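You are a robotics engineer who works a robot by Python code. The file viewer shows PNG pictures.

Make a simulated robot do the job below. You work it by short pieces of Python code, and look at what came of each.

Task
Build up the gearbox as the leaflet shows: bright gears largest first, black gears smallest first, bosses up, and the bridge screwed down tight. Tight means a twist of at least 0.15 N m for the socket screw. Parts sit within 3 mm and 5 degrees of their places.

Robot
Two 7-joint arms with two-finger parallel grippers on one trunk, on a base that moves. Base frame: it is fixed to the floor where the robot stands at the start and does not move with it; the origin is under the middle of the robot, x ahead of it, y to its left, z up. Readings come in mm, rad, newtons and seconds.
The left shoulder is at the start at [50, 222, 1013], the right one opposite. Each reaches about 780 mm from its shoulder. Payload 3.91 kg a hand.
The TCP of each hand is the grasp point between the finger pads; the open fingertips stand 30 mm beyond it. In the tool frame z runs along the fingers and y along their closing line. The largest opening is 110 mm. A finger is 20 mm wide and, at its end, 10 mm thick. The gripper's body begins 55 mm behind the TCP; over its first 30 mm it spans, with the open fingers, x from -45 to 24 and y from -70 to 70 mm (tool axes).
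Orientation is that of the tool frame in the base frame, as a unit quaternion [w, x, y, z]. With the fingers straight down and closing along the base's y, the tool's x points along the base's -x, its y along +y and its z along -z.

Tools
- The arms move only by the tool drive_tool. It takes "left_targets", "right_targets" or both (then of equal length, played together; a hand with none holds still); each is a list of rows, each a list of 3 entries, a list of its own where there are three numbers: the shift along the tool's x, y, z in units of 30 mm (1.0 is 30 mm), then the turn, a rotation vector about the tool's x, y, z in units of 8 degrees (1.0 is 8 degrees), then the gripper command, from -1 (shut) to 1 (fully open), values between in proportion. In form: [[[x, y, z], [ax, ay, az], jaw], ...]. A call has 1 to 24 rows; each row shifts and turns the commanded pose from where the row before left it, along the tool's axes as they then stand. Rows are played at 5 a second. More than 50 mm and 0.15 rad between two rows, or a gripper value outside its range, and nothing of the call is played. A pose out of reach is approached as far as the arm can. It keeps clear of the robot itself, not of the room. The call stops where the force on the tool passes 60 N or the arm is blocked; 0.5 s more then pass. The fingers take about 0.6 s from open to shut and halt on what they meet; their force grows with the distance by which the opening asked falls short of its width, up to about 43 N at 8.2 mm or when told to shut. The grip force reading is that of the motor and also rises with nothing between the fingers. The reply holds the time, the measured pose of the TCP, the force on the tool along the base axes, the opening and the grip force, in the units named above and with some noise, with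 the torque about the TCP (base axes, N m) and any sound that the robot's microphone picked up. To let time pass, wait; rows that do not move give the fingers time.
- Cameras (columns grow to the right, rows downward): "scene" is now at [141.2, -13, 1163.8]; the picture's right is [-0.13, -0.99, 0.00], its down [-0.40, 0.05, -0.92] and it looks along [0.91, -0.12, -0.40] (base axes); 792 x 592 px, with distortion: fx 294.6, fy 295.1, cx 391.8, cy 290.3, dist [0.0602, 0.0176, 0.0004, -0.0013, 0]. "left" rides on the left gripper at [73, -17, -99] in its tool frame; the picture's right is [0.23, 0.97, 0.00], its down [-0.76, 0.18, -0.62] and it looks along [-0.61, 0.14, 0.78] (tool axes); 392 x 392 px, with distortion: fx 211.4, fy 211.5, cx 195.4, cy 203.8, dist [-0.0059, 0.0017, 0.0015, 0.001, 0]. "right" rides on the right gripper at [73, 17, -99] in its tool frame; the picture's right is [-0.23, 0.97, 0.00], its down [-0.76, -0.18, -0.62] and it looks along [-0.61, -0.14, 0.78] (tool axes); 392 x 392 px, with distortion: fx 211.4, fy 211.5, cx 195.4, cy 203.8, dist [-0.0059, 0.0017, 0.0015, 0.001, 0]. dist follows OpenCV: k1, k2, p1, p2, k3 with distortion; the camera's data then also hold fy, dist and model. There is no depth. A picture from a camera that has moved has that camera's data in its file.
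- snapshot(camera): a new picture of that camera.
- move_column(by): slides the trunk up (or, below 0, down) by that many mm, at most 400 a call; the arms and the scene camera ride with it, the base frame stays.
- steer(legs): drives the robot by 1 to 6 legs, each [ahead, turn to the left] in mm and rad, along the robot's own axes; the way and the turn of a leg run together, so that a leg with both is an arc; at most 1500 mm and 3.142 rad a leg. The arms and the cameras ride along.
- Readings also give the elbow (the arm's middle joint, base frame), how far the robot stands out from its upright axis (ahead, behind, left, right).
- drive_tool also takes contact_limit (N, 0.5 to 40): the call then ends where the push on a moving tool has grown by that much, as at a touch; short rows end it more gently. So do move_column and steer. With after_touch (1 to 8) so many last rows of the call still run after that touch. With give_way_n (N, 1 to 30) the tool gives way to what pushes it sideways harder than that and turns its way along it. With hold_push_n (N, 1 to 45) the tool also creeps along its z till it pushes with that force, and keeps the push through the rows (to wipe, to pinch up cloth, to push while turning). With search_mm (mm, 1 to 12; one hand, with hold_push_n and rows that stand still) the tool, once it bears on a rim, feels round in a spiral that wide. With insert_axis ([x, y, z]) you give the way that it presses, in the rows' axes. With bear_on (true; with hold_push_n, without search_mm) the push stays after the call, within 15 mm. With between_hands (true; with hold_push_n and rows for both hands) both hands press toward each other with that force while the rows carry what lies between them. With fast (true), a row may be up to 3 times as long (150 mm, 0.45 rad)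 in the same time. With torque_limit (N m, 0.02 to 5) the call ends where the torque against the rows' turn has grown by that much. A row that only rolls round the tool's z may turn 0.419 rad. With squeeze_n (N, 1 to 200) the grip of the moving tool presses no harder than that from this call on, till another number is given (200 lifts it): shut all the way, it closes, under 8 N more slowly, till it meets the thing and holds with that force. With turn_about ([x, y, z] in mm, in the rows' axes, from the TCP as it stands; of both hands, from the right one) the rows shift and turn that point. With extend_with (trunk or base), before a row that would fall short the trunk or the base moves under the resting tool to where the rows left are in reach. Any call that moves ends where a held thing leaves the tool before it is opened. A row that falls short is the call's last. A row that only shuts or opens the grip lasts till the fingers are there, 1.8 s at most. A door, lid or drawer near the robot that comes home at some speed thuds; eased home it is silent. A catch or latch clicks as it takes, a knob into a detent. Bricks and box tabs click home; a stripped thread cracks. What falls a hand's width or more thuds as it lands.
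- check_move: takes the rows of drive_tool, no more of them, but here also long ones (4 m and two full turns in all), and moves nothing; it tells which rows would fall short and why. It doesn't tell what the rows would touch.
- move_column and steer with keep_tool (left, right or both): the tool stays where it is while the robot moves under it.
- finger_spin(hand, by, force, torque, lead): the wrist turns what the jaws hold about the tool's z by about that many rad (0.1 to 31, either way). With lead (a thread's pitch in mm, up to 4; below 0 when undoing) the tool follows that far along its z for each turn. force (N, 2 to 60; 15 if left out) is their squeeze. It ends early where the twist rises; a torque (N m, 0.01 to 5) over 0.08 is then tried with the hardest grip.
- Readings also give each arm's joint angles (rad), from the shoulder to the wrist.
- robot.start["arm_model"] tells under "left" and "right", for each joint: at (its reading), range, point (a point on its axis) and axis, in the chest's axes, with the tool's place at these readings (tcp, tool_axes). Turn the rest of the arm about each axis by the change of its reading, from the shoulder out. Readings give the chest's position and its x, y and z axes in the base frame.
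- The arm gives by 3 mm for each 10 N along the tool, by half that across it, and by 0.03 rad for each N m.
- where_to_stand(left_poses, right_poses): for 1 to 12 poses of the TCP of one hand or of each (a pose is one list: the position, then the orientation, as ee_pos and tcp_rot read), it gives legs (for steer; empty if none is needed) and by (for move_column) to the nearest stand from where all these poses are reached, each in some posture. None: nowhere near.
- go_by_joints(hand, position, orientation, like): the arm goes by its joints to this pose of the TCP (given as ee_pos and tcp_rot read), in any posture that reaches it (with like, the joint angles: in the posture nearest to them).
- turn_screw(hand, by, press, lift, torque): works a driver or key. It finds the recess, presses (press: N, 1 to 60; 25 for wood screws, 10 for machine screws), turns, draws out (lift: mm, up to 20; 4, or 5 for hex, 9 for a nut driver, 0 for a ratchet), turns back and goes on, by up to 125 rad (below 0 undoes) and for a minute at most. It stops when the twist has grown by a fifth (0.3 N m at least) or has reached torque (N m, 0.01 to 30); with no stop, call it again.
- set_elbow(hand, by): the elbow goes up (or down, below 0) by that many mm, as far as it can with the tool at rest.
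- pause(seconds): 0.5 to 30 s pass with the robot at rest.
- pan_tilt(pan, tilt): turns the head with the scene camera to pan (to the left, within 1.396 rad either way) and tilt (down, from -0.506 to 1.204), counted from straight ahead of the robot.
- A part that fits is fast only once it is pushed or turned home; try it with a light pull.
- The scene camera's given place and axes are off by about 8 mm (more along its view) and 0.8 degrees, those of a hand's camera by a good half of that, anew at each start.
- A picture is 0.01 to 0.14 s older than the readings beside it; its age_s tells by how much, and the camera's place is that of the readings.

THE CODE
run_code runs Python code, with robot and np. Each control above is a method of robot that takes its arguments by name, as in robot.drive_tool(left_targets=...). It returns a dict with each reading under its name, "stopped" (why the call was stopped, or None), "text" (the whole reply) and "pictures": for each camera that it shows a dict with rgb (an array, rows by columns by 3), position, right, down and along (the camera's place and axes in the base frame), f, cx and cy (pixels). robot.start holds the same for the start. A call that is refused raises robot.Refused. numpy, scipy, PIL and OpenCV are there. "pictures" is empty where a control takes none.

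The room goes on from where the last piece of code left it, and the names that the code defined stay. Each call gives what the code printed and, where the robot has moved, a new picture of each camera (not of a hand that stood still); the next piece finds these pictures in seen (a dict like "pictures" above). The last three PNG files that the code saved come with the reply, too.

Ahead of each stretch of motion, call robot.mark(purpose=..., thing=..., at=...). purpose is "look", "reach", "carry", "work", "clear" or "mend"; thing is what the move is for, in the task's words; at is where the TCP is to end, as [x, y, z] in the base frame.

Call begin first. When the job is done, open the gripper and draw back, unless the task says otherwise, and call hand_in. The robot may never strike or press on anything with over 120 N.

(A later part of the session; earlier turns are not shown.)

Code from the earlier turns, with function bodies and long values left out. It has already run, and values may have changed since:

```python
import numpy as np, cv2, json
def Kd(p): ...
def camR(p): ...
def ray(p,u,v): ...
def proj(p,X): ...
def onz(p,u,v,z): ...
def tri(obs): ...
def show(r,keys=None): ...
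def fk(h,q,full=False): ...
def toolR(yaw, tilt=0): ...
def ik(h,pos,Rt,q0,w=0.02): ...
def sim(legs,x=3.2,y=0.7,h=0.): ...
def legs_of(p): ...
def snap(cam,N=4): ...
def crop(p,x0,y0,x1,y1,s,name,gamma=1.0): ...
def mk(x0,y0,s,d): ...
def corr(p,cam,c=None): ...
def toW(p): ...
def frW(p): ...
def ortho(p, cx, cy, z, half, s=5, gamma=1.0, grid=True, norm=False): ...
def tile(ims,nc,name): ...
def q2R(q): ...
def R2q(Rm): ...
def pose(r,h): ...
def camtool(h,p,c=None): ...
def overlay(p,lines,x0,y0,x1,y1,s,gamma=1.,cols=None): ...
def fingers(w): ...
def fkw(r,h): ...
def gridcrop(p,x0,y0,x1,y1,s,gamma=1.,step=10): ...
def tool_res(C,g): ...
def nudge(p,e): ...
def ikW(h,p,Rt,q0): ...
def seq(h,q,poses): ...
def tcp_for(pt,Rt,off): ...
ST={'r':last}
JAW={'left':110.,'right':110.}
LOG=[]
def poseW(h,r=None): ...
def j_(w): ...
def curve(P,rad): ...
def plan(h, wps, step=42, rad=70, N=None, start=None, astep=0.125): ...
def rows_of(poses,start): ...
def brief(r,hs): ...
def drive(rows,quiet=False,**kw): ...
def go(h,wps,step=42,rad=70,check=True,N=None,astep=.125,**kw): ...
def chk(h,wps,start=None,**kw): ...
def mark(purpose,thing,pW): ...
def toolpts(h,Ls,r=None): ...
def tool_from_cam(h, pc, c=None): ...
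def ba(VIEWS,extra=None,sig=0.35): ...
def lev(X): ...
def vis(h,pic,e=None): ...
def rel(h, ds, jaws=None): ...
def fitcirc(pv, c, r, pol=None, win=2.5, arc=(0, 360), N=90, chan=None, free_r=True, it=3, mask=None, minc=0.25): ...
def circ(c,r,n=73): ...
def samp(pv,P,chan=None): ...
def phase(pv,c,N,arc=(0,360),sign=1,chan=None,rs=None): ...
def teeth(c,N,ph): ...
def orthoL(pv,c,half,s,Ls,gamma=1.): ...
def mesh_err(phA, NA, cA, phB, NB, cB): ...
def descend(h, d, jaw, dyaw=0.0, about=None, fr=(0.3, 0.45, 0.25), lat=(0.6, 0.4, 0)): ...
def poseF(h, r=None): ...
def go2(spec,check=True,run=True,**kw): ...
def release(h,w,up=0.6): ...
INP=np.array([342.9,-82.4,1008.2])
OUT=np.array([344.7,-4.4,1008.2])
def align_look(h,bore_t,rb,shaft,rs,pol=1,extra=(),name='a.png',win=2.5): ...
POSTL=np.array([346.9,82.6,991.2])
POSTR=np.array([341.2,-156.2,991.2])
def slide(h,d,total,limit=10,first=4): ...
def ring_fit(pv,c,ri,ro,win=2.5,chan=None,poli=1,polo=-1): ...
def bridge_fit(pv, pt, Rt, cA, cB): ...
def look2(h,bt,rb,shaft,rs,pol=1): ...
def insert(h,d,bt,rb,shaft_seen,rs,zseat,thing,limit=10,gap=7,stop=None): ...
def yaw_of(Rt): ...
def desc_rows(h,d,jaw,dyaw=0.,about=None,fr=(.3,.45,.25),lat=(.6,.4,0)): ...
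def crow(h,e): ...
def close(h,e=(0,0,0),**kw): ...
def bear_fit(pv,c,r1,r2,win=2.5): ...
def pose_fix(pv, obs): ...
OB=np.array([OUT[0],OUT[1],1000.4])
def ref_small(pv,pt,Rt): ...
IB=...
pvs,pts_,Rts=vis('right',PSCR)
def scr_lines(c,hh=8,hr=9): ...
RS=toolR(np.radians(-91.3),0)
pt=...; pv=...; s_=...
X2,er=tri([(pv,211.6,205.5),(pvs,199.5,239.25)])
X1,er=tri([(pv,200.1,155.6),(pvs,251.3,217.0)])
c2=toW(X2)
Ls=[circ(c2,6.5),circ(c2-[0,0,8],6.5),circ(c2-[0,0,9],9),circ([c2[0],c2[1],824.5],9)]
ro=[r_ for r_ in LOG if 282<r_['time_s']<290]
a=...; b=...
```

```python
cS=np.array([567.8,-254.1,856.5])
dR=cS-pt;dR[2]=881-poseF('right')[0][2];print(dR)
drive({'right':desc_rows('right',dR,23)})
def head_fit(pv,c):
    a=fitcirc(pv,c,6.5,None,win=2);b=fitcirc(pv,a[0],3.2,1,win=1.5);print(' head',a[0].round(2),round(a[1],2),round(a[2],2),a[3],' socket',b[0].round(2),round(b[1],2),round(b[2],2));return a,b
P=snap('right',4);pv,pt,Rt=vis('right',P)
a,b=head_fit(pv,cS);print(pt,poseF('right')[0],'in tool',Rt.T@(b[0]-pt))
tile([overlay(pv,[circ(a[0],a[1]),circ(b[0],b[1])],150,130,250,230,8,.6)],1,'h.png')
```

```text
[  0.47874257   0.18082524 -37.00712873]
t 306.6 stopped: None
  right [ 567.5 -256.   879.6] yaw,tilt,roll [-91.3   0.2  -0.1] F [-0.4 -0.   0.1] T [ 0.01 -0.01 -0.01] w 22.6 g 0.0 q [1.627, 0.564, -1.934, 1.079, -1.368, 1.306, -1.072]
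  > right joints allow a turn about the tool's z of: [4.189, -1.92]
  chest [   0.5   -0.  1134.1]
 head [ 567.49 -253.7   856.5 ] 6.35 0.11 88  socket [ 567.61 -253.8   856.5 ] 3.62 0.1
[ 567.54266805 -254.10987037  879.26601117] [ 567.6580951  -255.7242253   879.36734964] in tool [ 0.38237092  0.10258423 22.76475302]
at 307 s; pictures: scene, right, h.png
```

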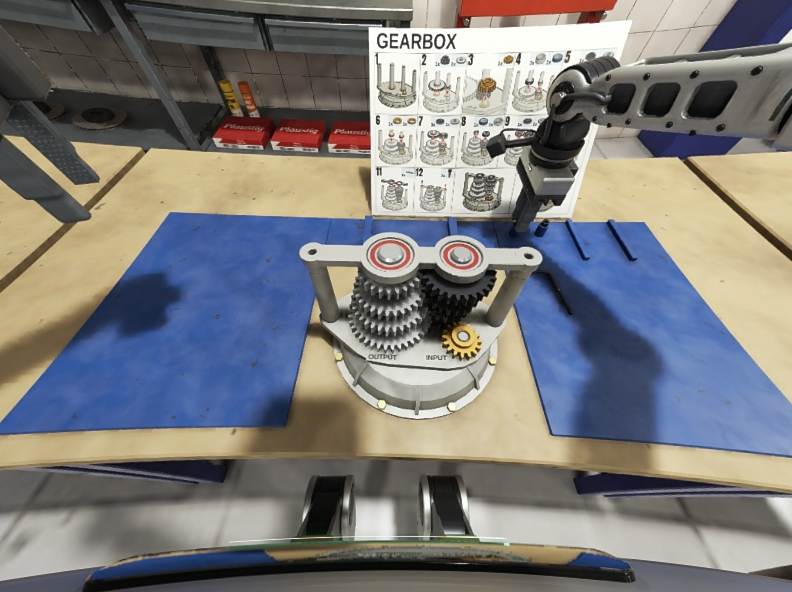

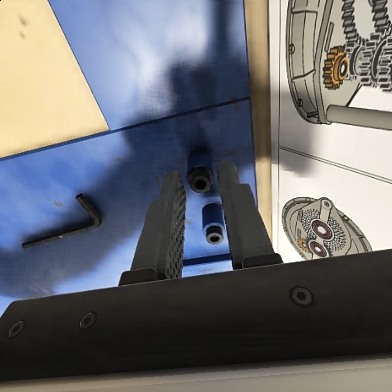

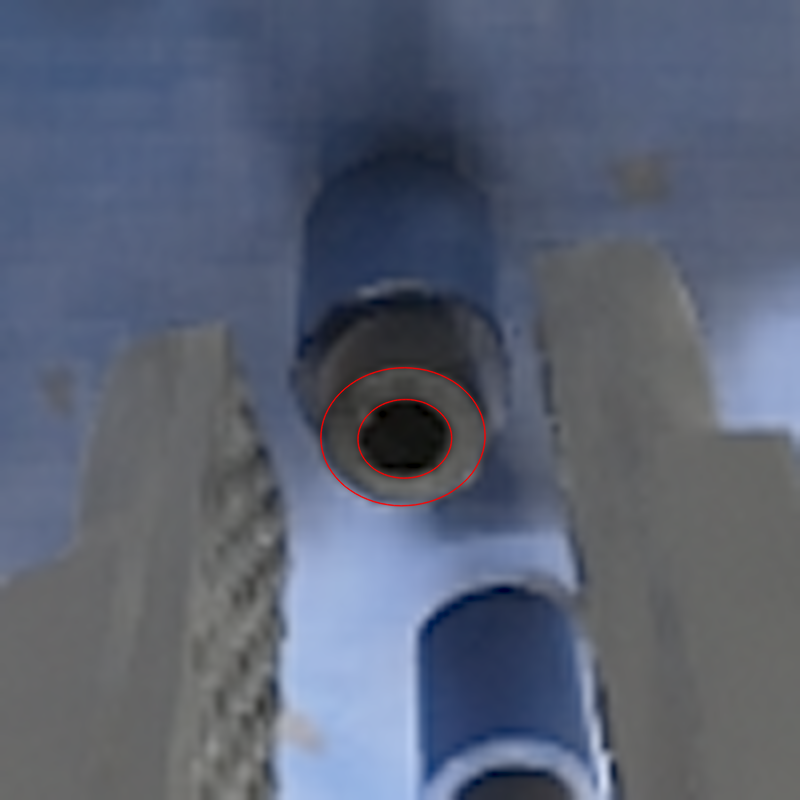

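```python
r=close('right')
P=snap('right',3);pv,pt,Rt=vis('right',P);ZPICK=poseF('right')[0][2]
a,b=head_fit(pv,pt+Rt@np.array([.38,.1,22.8]));head_t=Rt.T@((a[0]+b[0])/2-pt);print(head_t,ZPICK)
if 9<r['right_gripper_width']<14:
    p0,R0=poseW('right')
    HR=POSTR+[0,0,12]
    hov=np.array([HR[0]+1,HR[1]-2,1003.2+8+53]);print(hov)
    wps=[(p0+[0,0,100],None,None),(np.array([480,-215,1085.]),RS,None),(hov+[30,-12,20],RS,None),(hov,RS,None)]
    mark('carry','socket screw',hov)
    r=go('right',wps,rad=[55,70,30])
    if r is not None:
        P=snap('right',4);pv,pt,Rt=vis('right',P);SC=snap('scene',4);s_=corr(SC,'scene')
        print(pt,poseF('right')[0])
        tile([crop(pv,140,60,260,220,6,None,.8),crop(SC,495,190,575,290,9,None,.8)],2,'h.png')
```

```text
t 307.6 stopped: None
  right [ 567.4 -256.2  879.9] yaw,tilt,roll [-91.3   0.2  -0.1] F [ 0.  -0.4  0. ] T [-0.    0.03 -0.02] w 11.7 g 42.9 q [1.627, 0.565, -1.934, 1.08, -1.368, 1.306, -1.07]
  > right joints allow a turn about the tool's z of: [4.189, -1.92]
  chest [   0.6   -0.1 1134.1]
 head [ 567.35 -253.64  856.74] 6.29 0.11 88  socket [ 567.59 -253.75  856.74] 3.61 0.1
[ 0.5919603  -0.06194274 22.79955099] 879.4728168513423
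[ 342.2 -158.2 1064.2]
t 310.3 stopped: None
  right [ 340.7 -154.7 1062. ] yaw,tilt,roll [-91.3   0.3  -0.2] F [-0.5 -0.7  0.2] T [-0.01  0.01  0.  ] w 11.7 g 42.5 q [2.159, 0.803, -1.805, 2.121, -1.124, 1.541, -0.288]
  > right joints allow a turn about the tool's z of: [3.665, -2.793]
  chest [   0.5   -0.1 1133.8]
[ 341.21551987 -153.59948937 1062.04969461] [ 340.80151537 -154.87942688 1061.43068074]
at 310 s; pictures: scene, right, h.png
```

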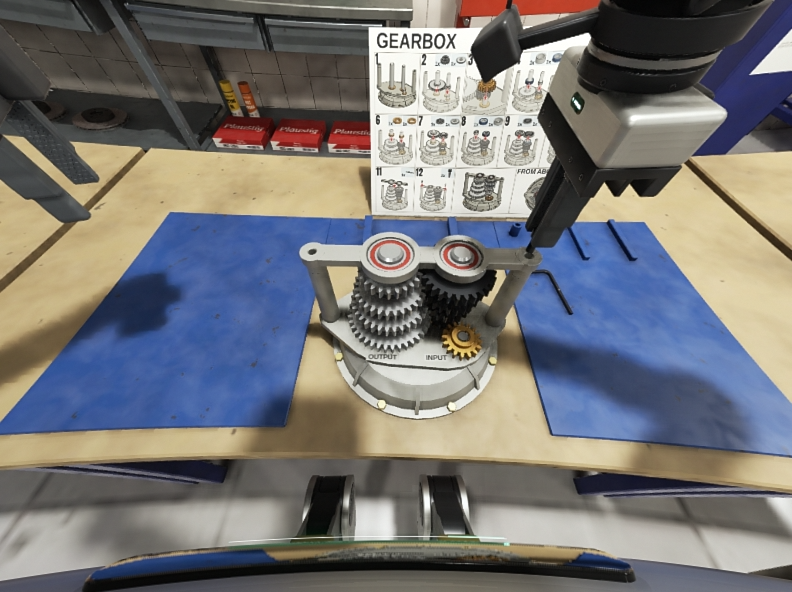

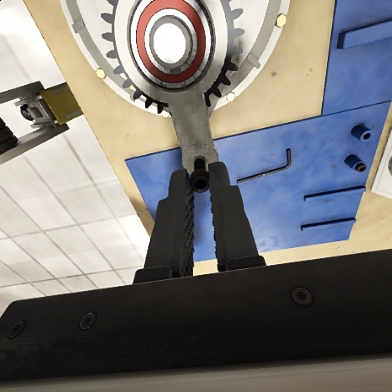

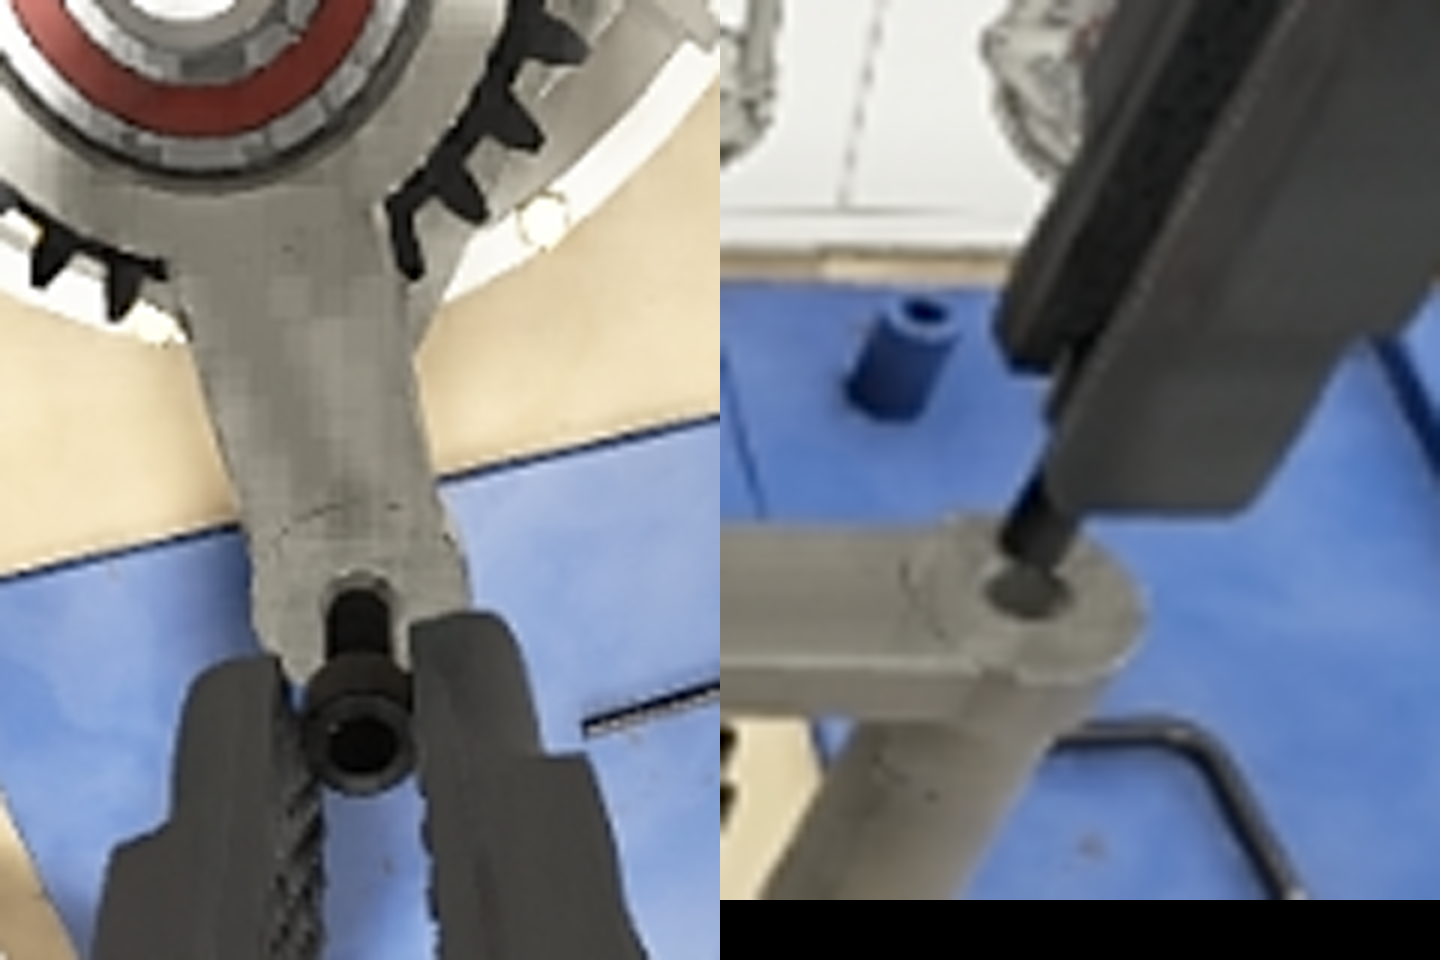

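```python
h1,h2=bear_fit(pv,IB,19.6,14.7,win=3)
rB=fitcirc(pv,[h1[0][0],h1[0][1],1003.2],31,None,win=2,arc=[(-60,20),(160,240)]);print('ringB',rB)
ho=fitcirc(pv,HR+[0,0,0],4.8,None,win=2,arc=(10,170));print('hole',ho)
lg=fitcirc(pv,HR,14,None,win=2,arc=[(-10,50),(130,210),(60,120)]);print('lug',lg)
def screw_lines(pt,Rt,ht,L=20):
    top=pt+Rt@ht;ax=Rt[:,2]
    return [circ(top,6.5),circ(top+8*ax,6.5),circ(top+(8+L)*ax,4)],top+(8+L)*ax
Ls,tip=screw_lines(pt,Rt,head_t);print('tip',tip)
tp=fitcirc(pv,tip,4,1,win=1.5,arc=(10,170),free_r=False);print(tp)
hs=fitcirc(s_,HR+[-1,2,0],4.5,1,win=2,arc=(80,280));print('scene hole',hs)
off=hs[0]-ho[0]
Ls2=[circ(tip+off,4),circ(hs[0],hs[1])]
tile([overlay(pv,Ls+[circ(ho[0],ho[1]),circ(lg[0],lg[1])],175,135,225,200,14,.7),overlay(s_,Ls2,513,235,548,270,24,.7)],2,'h.png')
```

```text
red ring [ 342.26  -82.19 1000.4 ] 19.57 0.09 79 [ 342.22  -82.18 1000.4 ] 14.62 0.01 84
ringB (array([ 342.81503072,  -82.3452453 , 1003.2       ]), np.float64(30.803230272048744), 0.08496524649594939, 40)
hole (array([ 341.53132171, -154.39852567, 1003.2       ]), np.float64(3.7839720688548946), 0.10616600279793209, 40)
lug (array([ 341.2679133 , -155.24389097, 1003.2       ]), np.float64(13.993383745482696), 0.1271217014580568, 37)
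tip [ 340.99941332 -153.20725631 1011.24863078]
(array([ 341.18208361, -152.96031798, 1011.24863078]), 4, 0.09530302564841153, 40)
scene hole (array([ 341.18339189, -154.70974306, 1003.2       ]), np.float64(5.203712971261133), 0.14729199474888288, 50)
at 310 s; pictures: h.png
```

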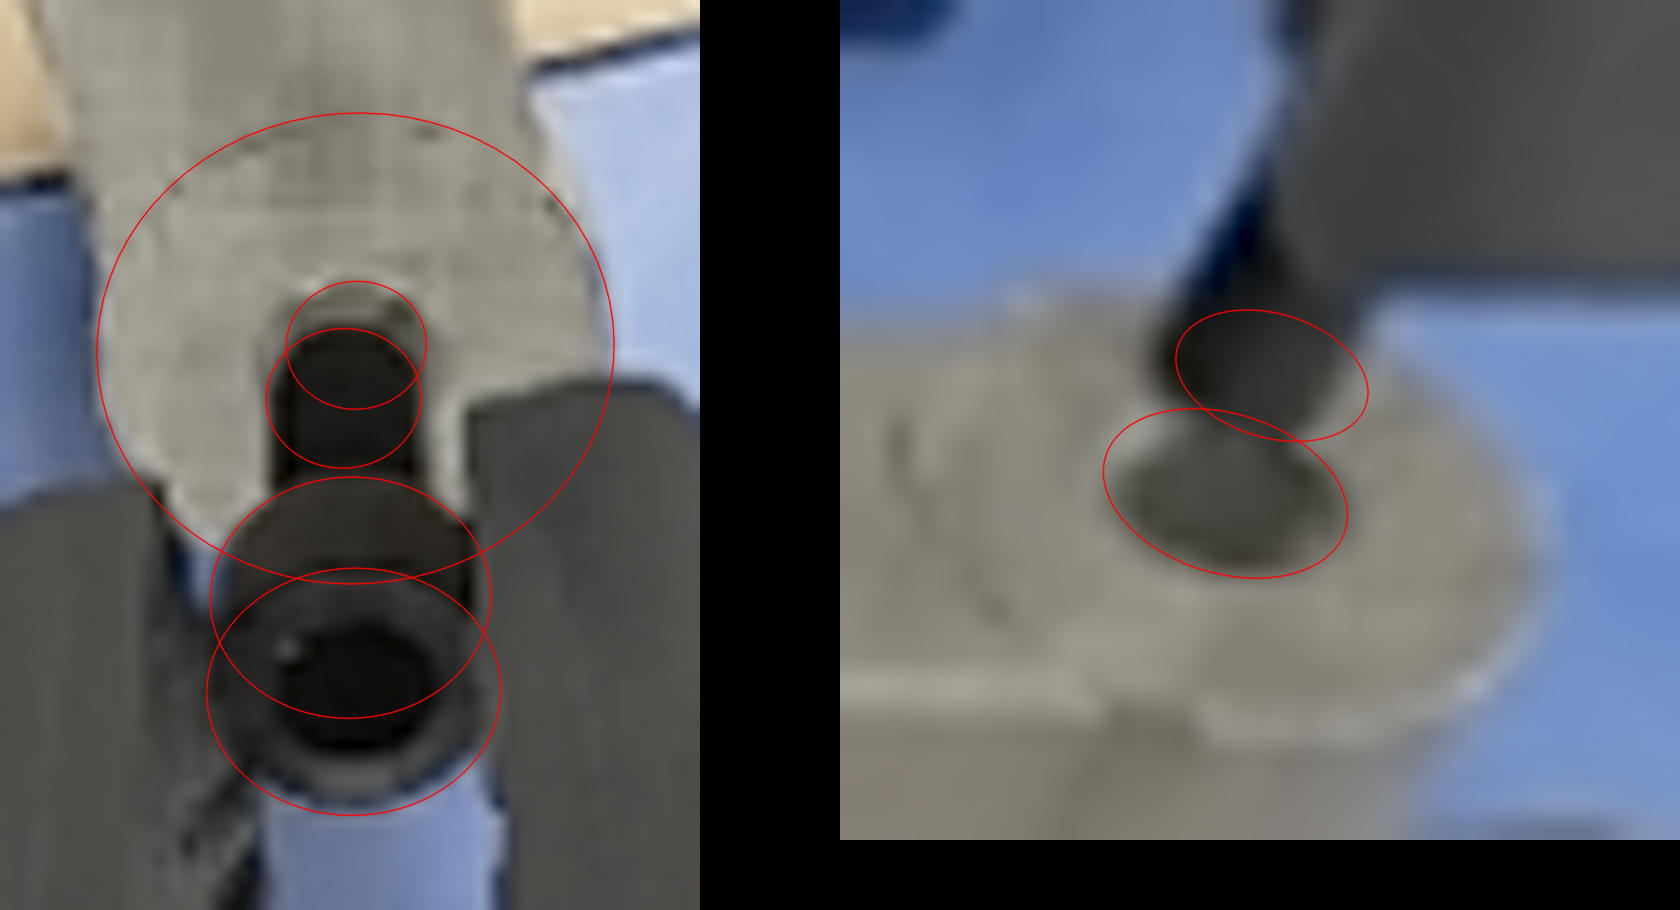

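```python
d=np.array([-.2,-2.9,0])
p=poseW('right')[0];mark('carry','socket screw',[p[0]+d[0],p[1]+d[1],1042])
drive({'right':rel('right',[d*.9+[0,0,-2.5],[0,0,-2.]])})
def scr_look(side):
    P=snap('right',4);pv,pt,Rt=vis('right',P)
    Ls,tip=screw_lines(pt,Rt,head_t)
    h1,h2=bear_fit(pv,IB,19.6,14.7,win=3)
    rB=fitcirc(pv,[h1[0][0],h1[0][1],1003.2],31,None,win=2,arc=[(-60,20),(160,240)],free_r=False)
    hp=rB[0]+np.array([-1.55,-73.8,0])
    lg=fitcirc(pv,hp,14,None,win=1.5,arc=[(0,45),(135,200)],free_r=False)
    tp=fitcirc(pv,tip,4,1,win=1.5,arc=(10,170),free_r=False)
    print('pt',pt.round(2),'tip',tip.round(2),tp[0].round(2),'hole by ring',hp.round(2),'lug',lg[0].round(2))
    SC=snap('scene',4)
    tile([overlay(pv,Ls[:2]+[circ(hp,5.2),circ(hp,14)],175,135,225,200,14,.7),crop(SC,513,235,548,270,24,None,.7)],2,'h.png')
    return tip,tp[0],hp,lg[0]
tip,tp,hp,lg=scr_look('R')
```

```text
t 311.0 stopped: None
  right [ 342.8 -158.6 1058. ] yaw,tilt,roll [-91.3   0.3  -0.1] F [ 0.5  0.7 -0.5] T [ 0.01  0.   -0.02] w 11.7 g 43.0 q [2.152, 0.817, -1.81, 2.124, -1.136, 1.539, -0.298]
  > right joints allow a turn about the tool's z of: [3.665, -2.793]
  chest [   0.6   -0.1 1133.8]
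 red ring [ 342.6   -82.46 1000.4 ] 19.43 0.09 70 [ 342.57  -82.47 1000.4 ] 14.47 0.09 80
pt [ 342.63 -158.19 1057.41] tip [ 342.46 -157.77 1006.6 ] [ 342.74 -157.58 1006.6 ] hole by ring [ 341.71 -155.8  1003.2 ] lug [ 341.77 -154.85 1003.2 ]
at 311 s; pictures: scene, right, h.png
```

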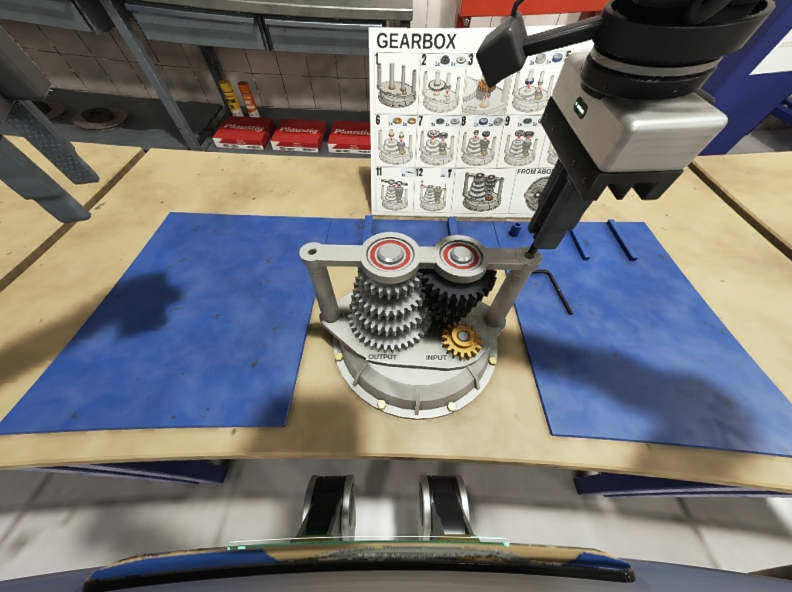

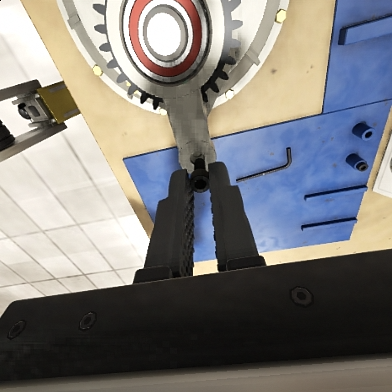

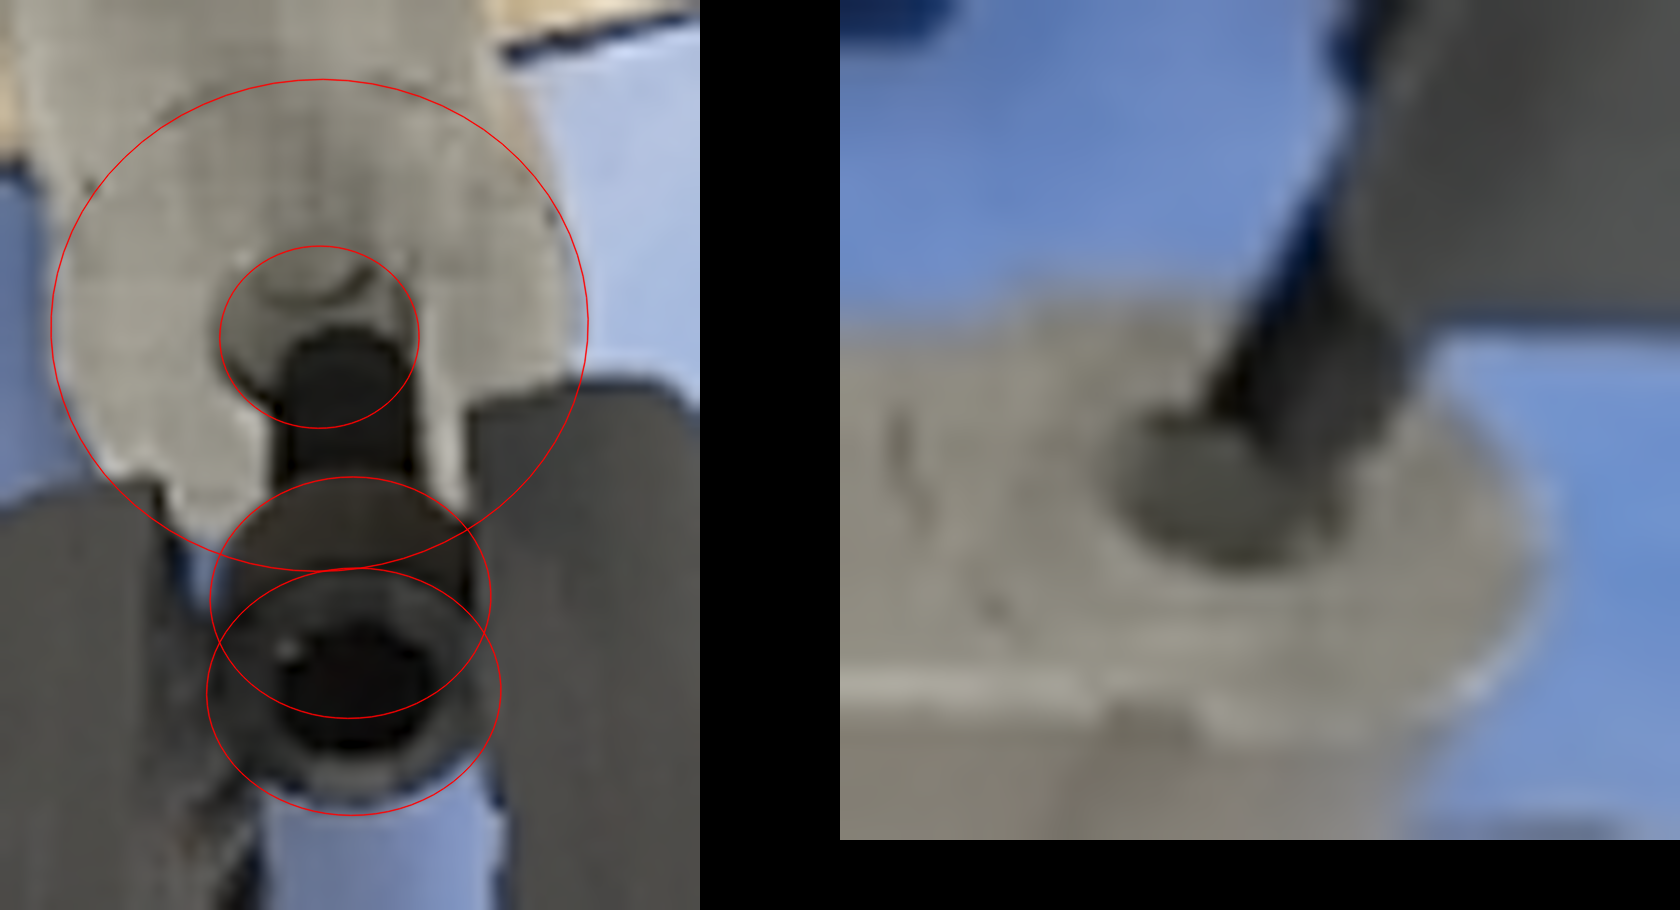

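```python
d=np.array([-1.45,1.7,0])
r=slide('right',d,22,5,first=.8)
P=snap('right',4);pv,pt,Rt=vis('right',P);Ls,tip=screw_lines(pt,Rt,head_t);print('tip',tip,'TCP rise',poseF('right')[0][2]-ZPICK)
SC=snap('scene',4)
tile([overlay(pv,Ls[:2],175,135,225,200,14,.7),crop(SC,505,228,550,275,18,None,.7)],2,'h.png')
```

```text
t 312.9 stopped: stopped in row 6 (right hand): the force on the tool changed by as much as was asked; the commanded pose now lies on the row's line, as far along as the tool got
  right [ 340.2 -155.9 1039.8] yaw,tilt,roll [-91.1   0.3  -0.4] F [-4.  -0.1 -1.2] T [ 0.02  0.07 -0.02] w 11.7 g 42.9 q [2.114, 0.817, -1.826, 2.147, -1.176, 1.508, -0.281]
  > right joints allow a turn about the tool's z of: [3.665, -2.793]
  > stopped in row 6 (right hand): the force on the tool changed by as much as was asked; the commanded pose now lies on the row's line, as far along as the tool got
  chest [   0.3   -0.1 1133.7]
z [ 340.6 -156.7 1039.9]
tip [ 341.73967458 -156.07737016  989.65403182] TCP rise 160.39226885997118
at 313 s; pictures: scene, right, h.png
```

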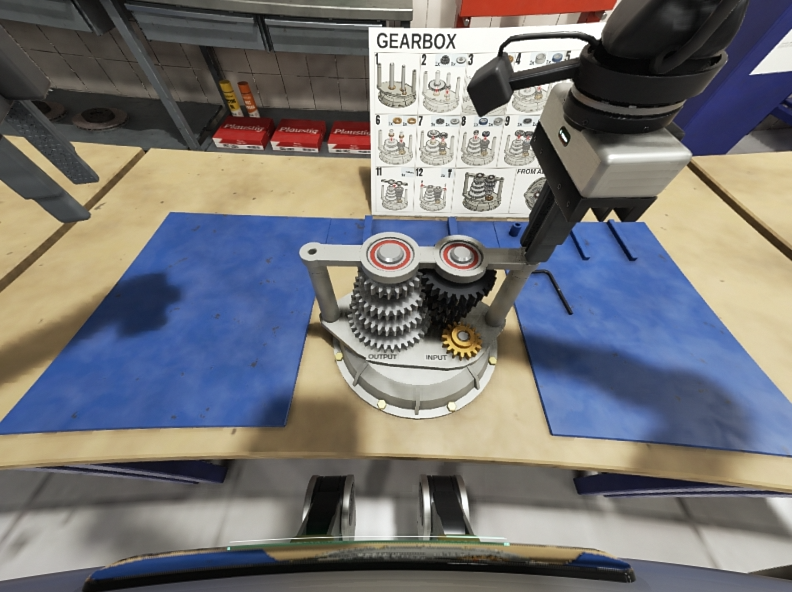

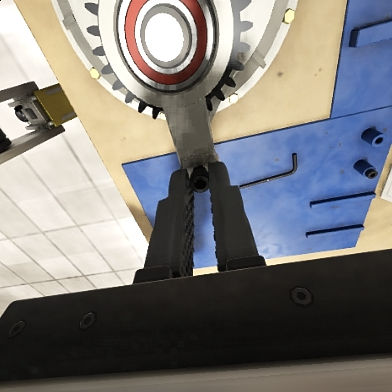

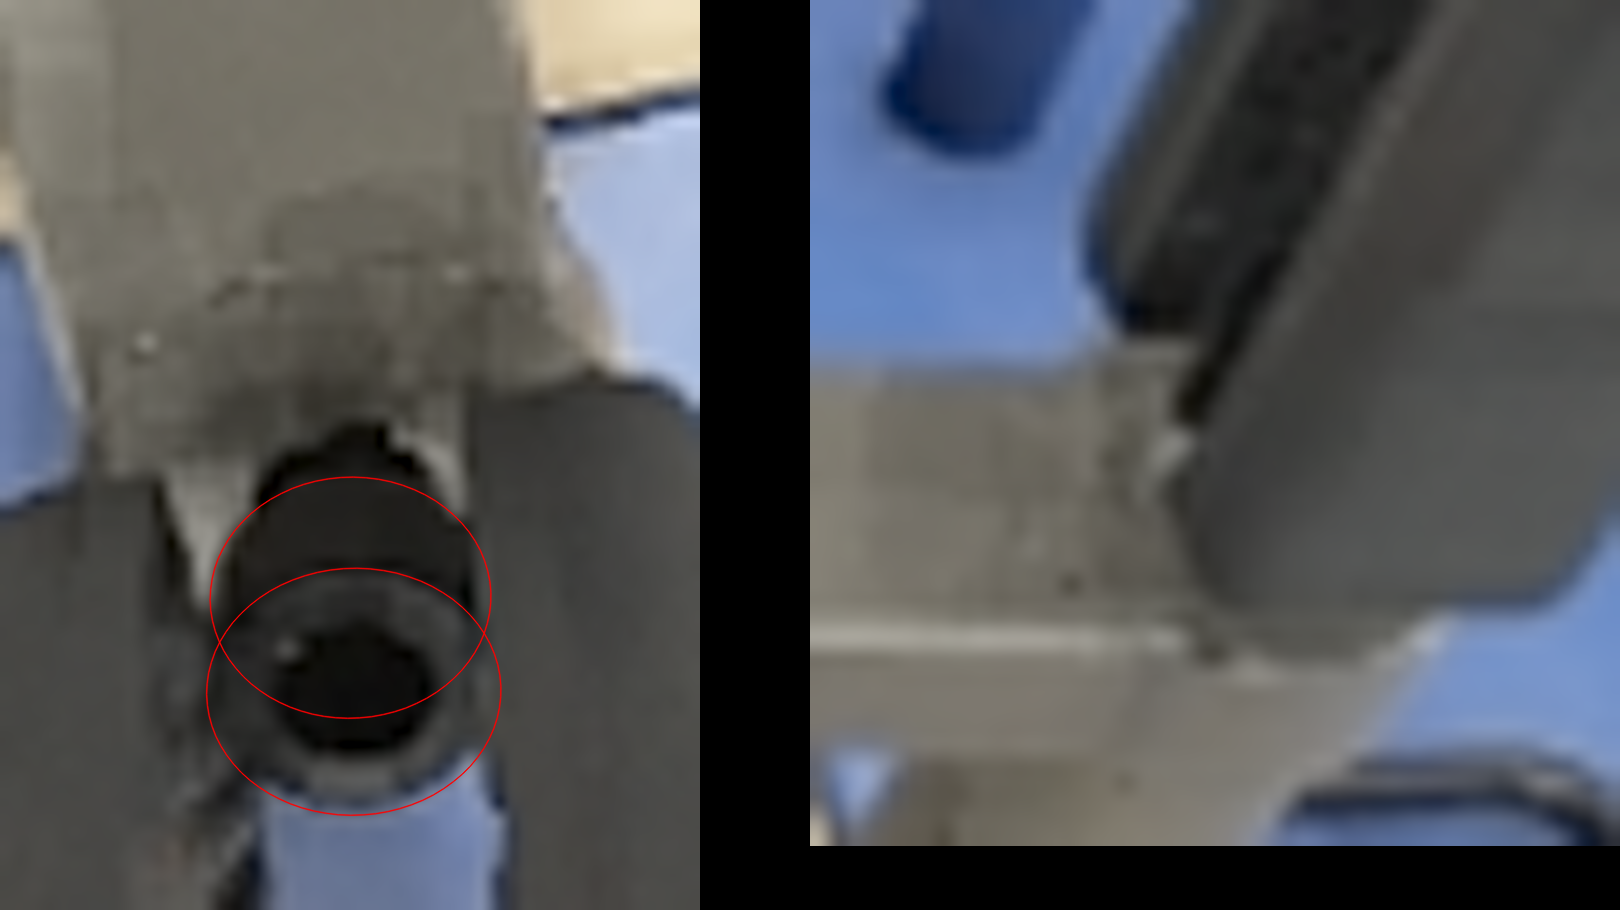

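```python
r=drive({'right':rel('right',[[-.7,0,-.3],[0,0,-1.5],[0,0,-1.5],[0,0,-1.5]])},contact_limit=6)
print(poseF('right')[0])
P=snap('right',4);pv,pt,Rt=vis('right',P);Ls,tip=screw_lines(pt,Rt,head_t);print('tip',tip)
a,b=head_fit(pv,pt+Rt@head_t);print(Rt.T@(b[0]-pt))
SC=snap('scene',4)
tile([overlay(pv,Ls[:2],175,135,225,200,14,.7),crop(SC,505,228,550,275,18,None,.7)],2,'h.png')
```

```text
t 314.0 stopped: None
  right [ 340.  -156.7 1040.4] yaw,tilt,roll [-91.3   0.1   0.1] F [-0.4  0.6  4.2] T [0.04 0.04 0.02] w 11.7 g 42.4 q [2.112, 0.82, -1.826, 2.155, -1.185, 1.504, -0.276]
  > right joints allow a turn about the tool's z of: [3.491, -2.793]
  chest [   0.2   -0.  1133.9]
[ 340.27692402 -157.18085185 1039.5902331 ]
tip [ 341.51922995 -156.20741553  988.47705556]
 head [ 341.24 -156.04 1016.48] 6.29 0.1 78  socket [ 341.57 -156.07 1016.48] 3.68 0.05
[ 0.65433728  0.02384868 22.7995063 ]
at 314 s; pictures: scene, h.png
```

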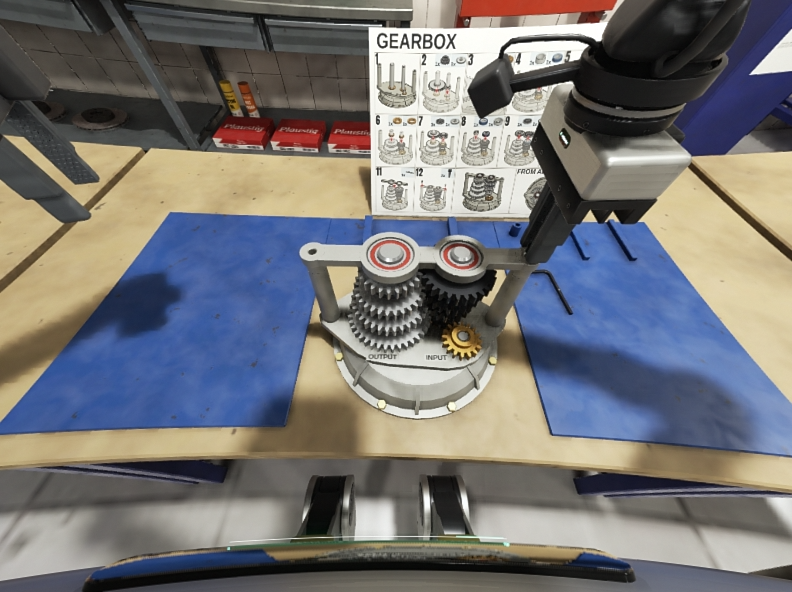

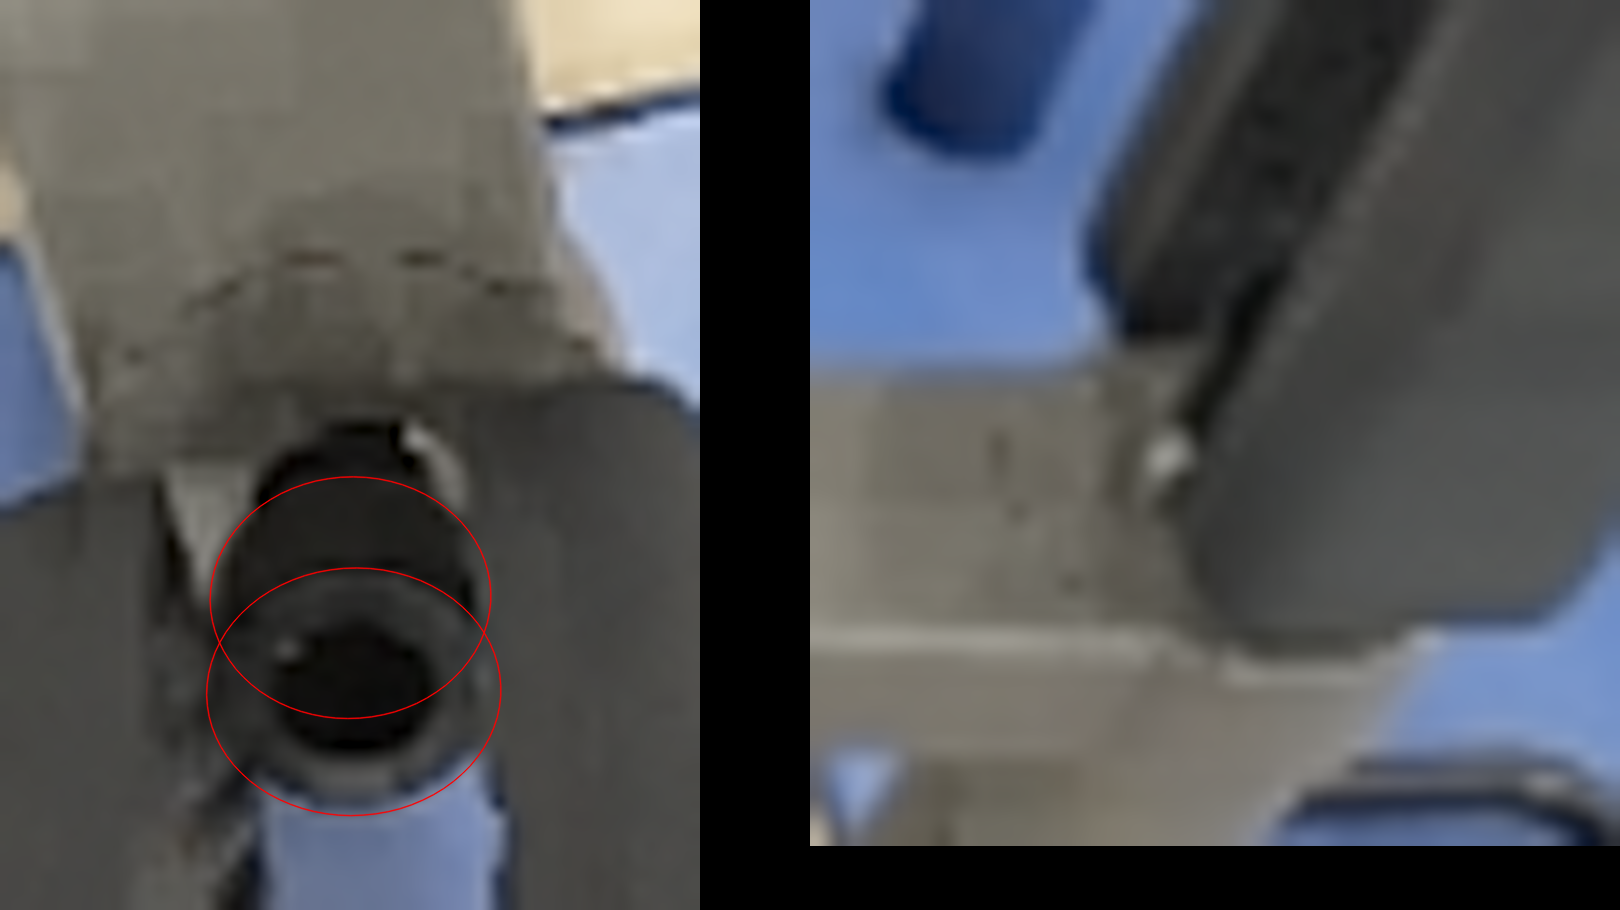

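```python
mark('work','socket screw',poseW('right')[0]-[0,0,2.5])
def spin(**kw):
    r=robot.finger_spin(hand='right',**kw);ST['r']=r;LOG.append(r);JAW['right']=r['right_gripper_width'];brief(r,['right']);print(poseF('right')[0].round(2));return r
r=spin(by=12.6,force=20,lead=1.25)
P=snap('right',4);pv,pt,Rt=vis('right',P);SC=snap('scene',4)
print(pt)
tile([crop(pv,160,125,240,215,9,None,.7),crop(SC,505,228,550,275,18,None,.7)],2,'h.png')
```

```text
t 357.3 stopped: None
  right [ 339.8 -155.3 1038.2] yaw,tilt,roll [-94.    0.1   0.4] F [0.3 0.  0.8] T [0.   0.02 0.02] w 21.5 g 0.1 q [1.564, 0.796, -1.21, 2.162, -1.379, 1.869, -0.108]
  > fingers rolled: 12.601
  > strokes: 6
  chest [   0.6   -0.1 1133.8]
[ 340.3  -155.69 1037.7 ]
[ 340.49989231 -155.27042476 1037.66047078]
at 357 s; pictures: scene, right, h.png
```

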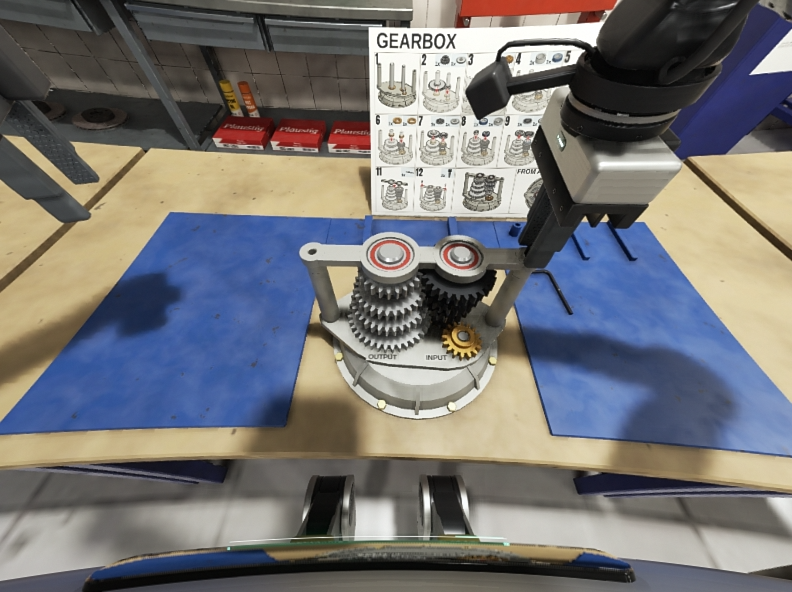

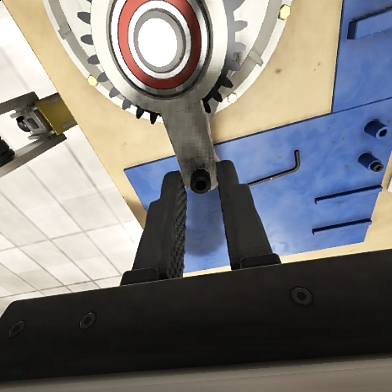

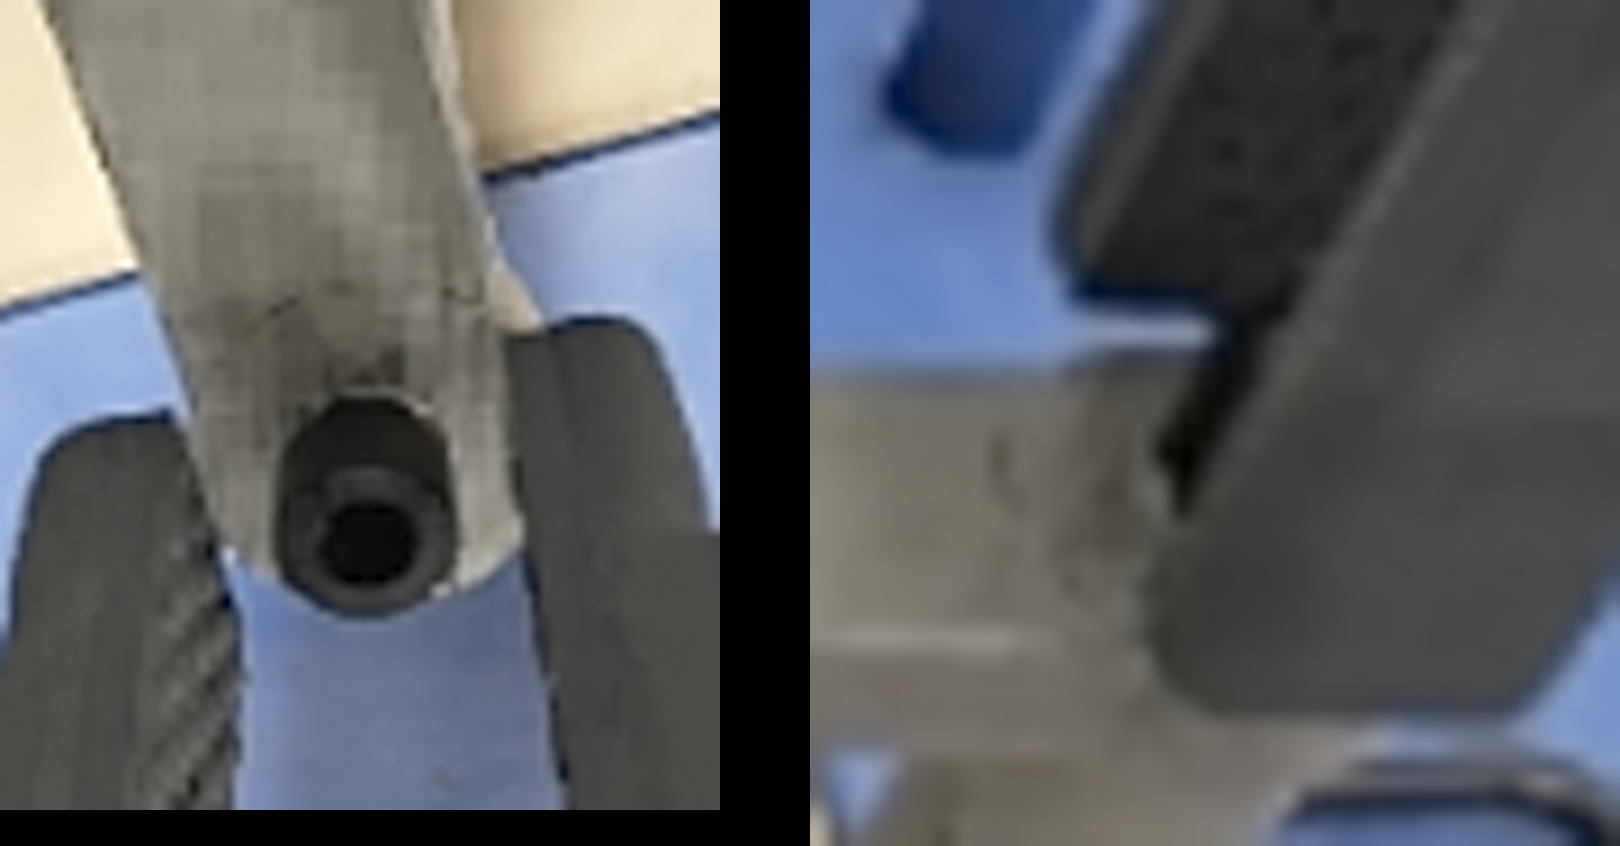

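```python
mark('work','socket screw',poseW('right')[0]-[0,0,3.3])
r=spin(by=24,force=20,lead=1.25,torque=0.3)
print(r['text'])
P=snap('right',4);pv,pt,Rt=vis('right',P);SC=snap('scene',4)
print(pt)
tile([crop(pv,160,125,240,215,9,None,.7),crop(SC,505,228,550,275,18,None,.7)],2,'h.png')
```

```text
t 431.6 stopped: it turns too hard, or the strokes slip, at about 0.17 N m
  right [ 340.7 -156.8 1034.9] yaw,tilt,roll [-168.8   -0.4    0.8] F [-0.2 -0.2  0.7] T [-0.03  0.03 -0.01] w 20.7 g 0.0 q [1.405, 0.737, -1.038, 2.162, -1.445, 1.998, 1.222]
  > fingers rolled: 19.443
  > strokes: 9
  > stopped: it turns too hard, or the strokes slip, at about 0.17 N m
  chest [   0.6   -0.1 1133.8]
[ 340.96 -156.2  1034.72]
time_s: 431.6
left_ee_pos: [868.8, 395.2, 1059.8]
left_tcp_rot: [0.0, 0.705, 0.709, 0.004]
left_contact_force: [-0.4, -0.5, -0.5]
left_mean force: [-0.45, 0.0, 0.11]
left_torque: [0.0, 0.0, -0.01]
left_gripper_width: 54.5
left_grip_force: 0.0
left_joint angles: [2.039, 1.176, -1.737, 1.923, 1.826, -1.763, -0.442]
left_elbow: [727.5, 639.9, 1191.5]
right_ee_pos: [657.2, -23.5, 1034.9]
right_tcp_rot: [0.007, 0.996, -0.085, 0.003]
right_contact_force: [-0.2, -0.1, 0.7]
right_mean force: [-0.16, 0.17, 0.18]
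right_torque: [-0.02, 0.04, -0.01]
right_gripper_width: 20.7
right_grip_force: 0.0
right_joint angles: [1.405, 0.737, -1.038, 2.162, -1.445, 1.998, 1.222]
right_elbow: [508.5, -240.2, 1106.7]
trunk travel left (down, up): [-376.0, 106.0]
robot x, y, heading: [398.4, 240.7, -0.361]
stands out: [449.0, 293.0, 554.0, 479.0]
chest position: [395.5, 244.3, 1133.8]
chest axes: [[0.934, -0.3572, 0.0], [0.3572, 0.934, 0.0], [0.0, 0.0, 1.0]]
head pan, tilt: [-0.002, 0.949]
fingers rolled: 19.443
strokes: 9
stopped: it turns too hard, or the strokes slip, at about 0.17 N m
[ 342.00434688 -155.88224349 1034.52259393]
at 432 s; pictures: scene, right, h.png
```

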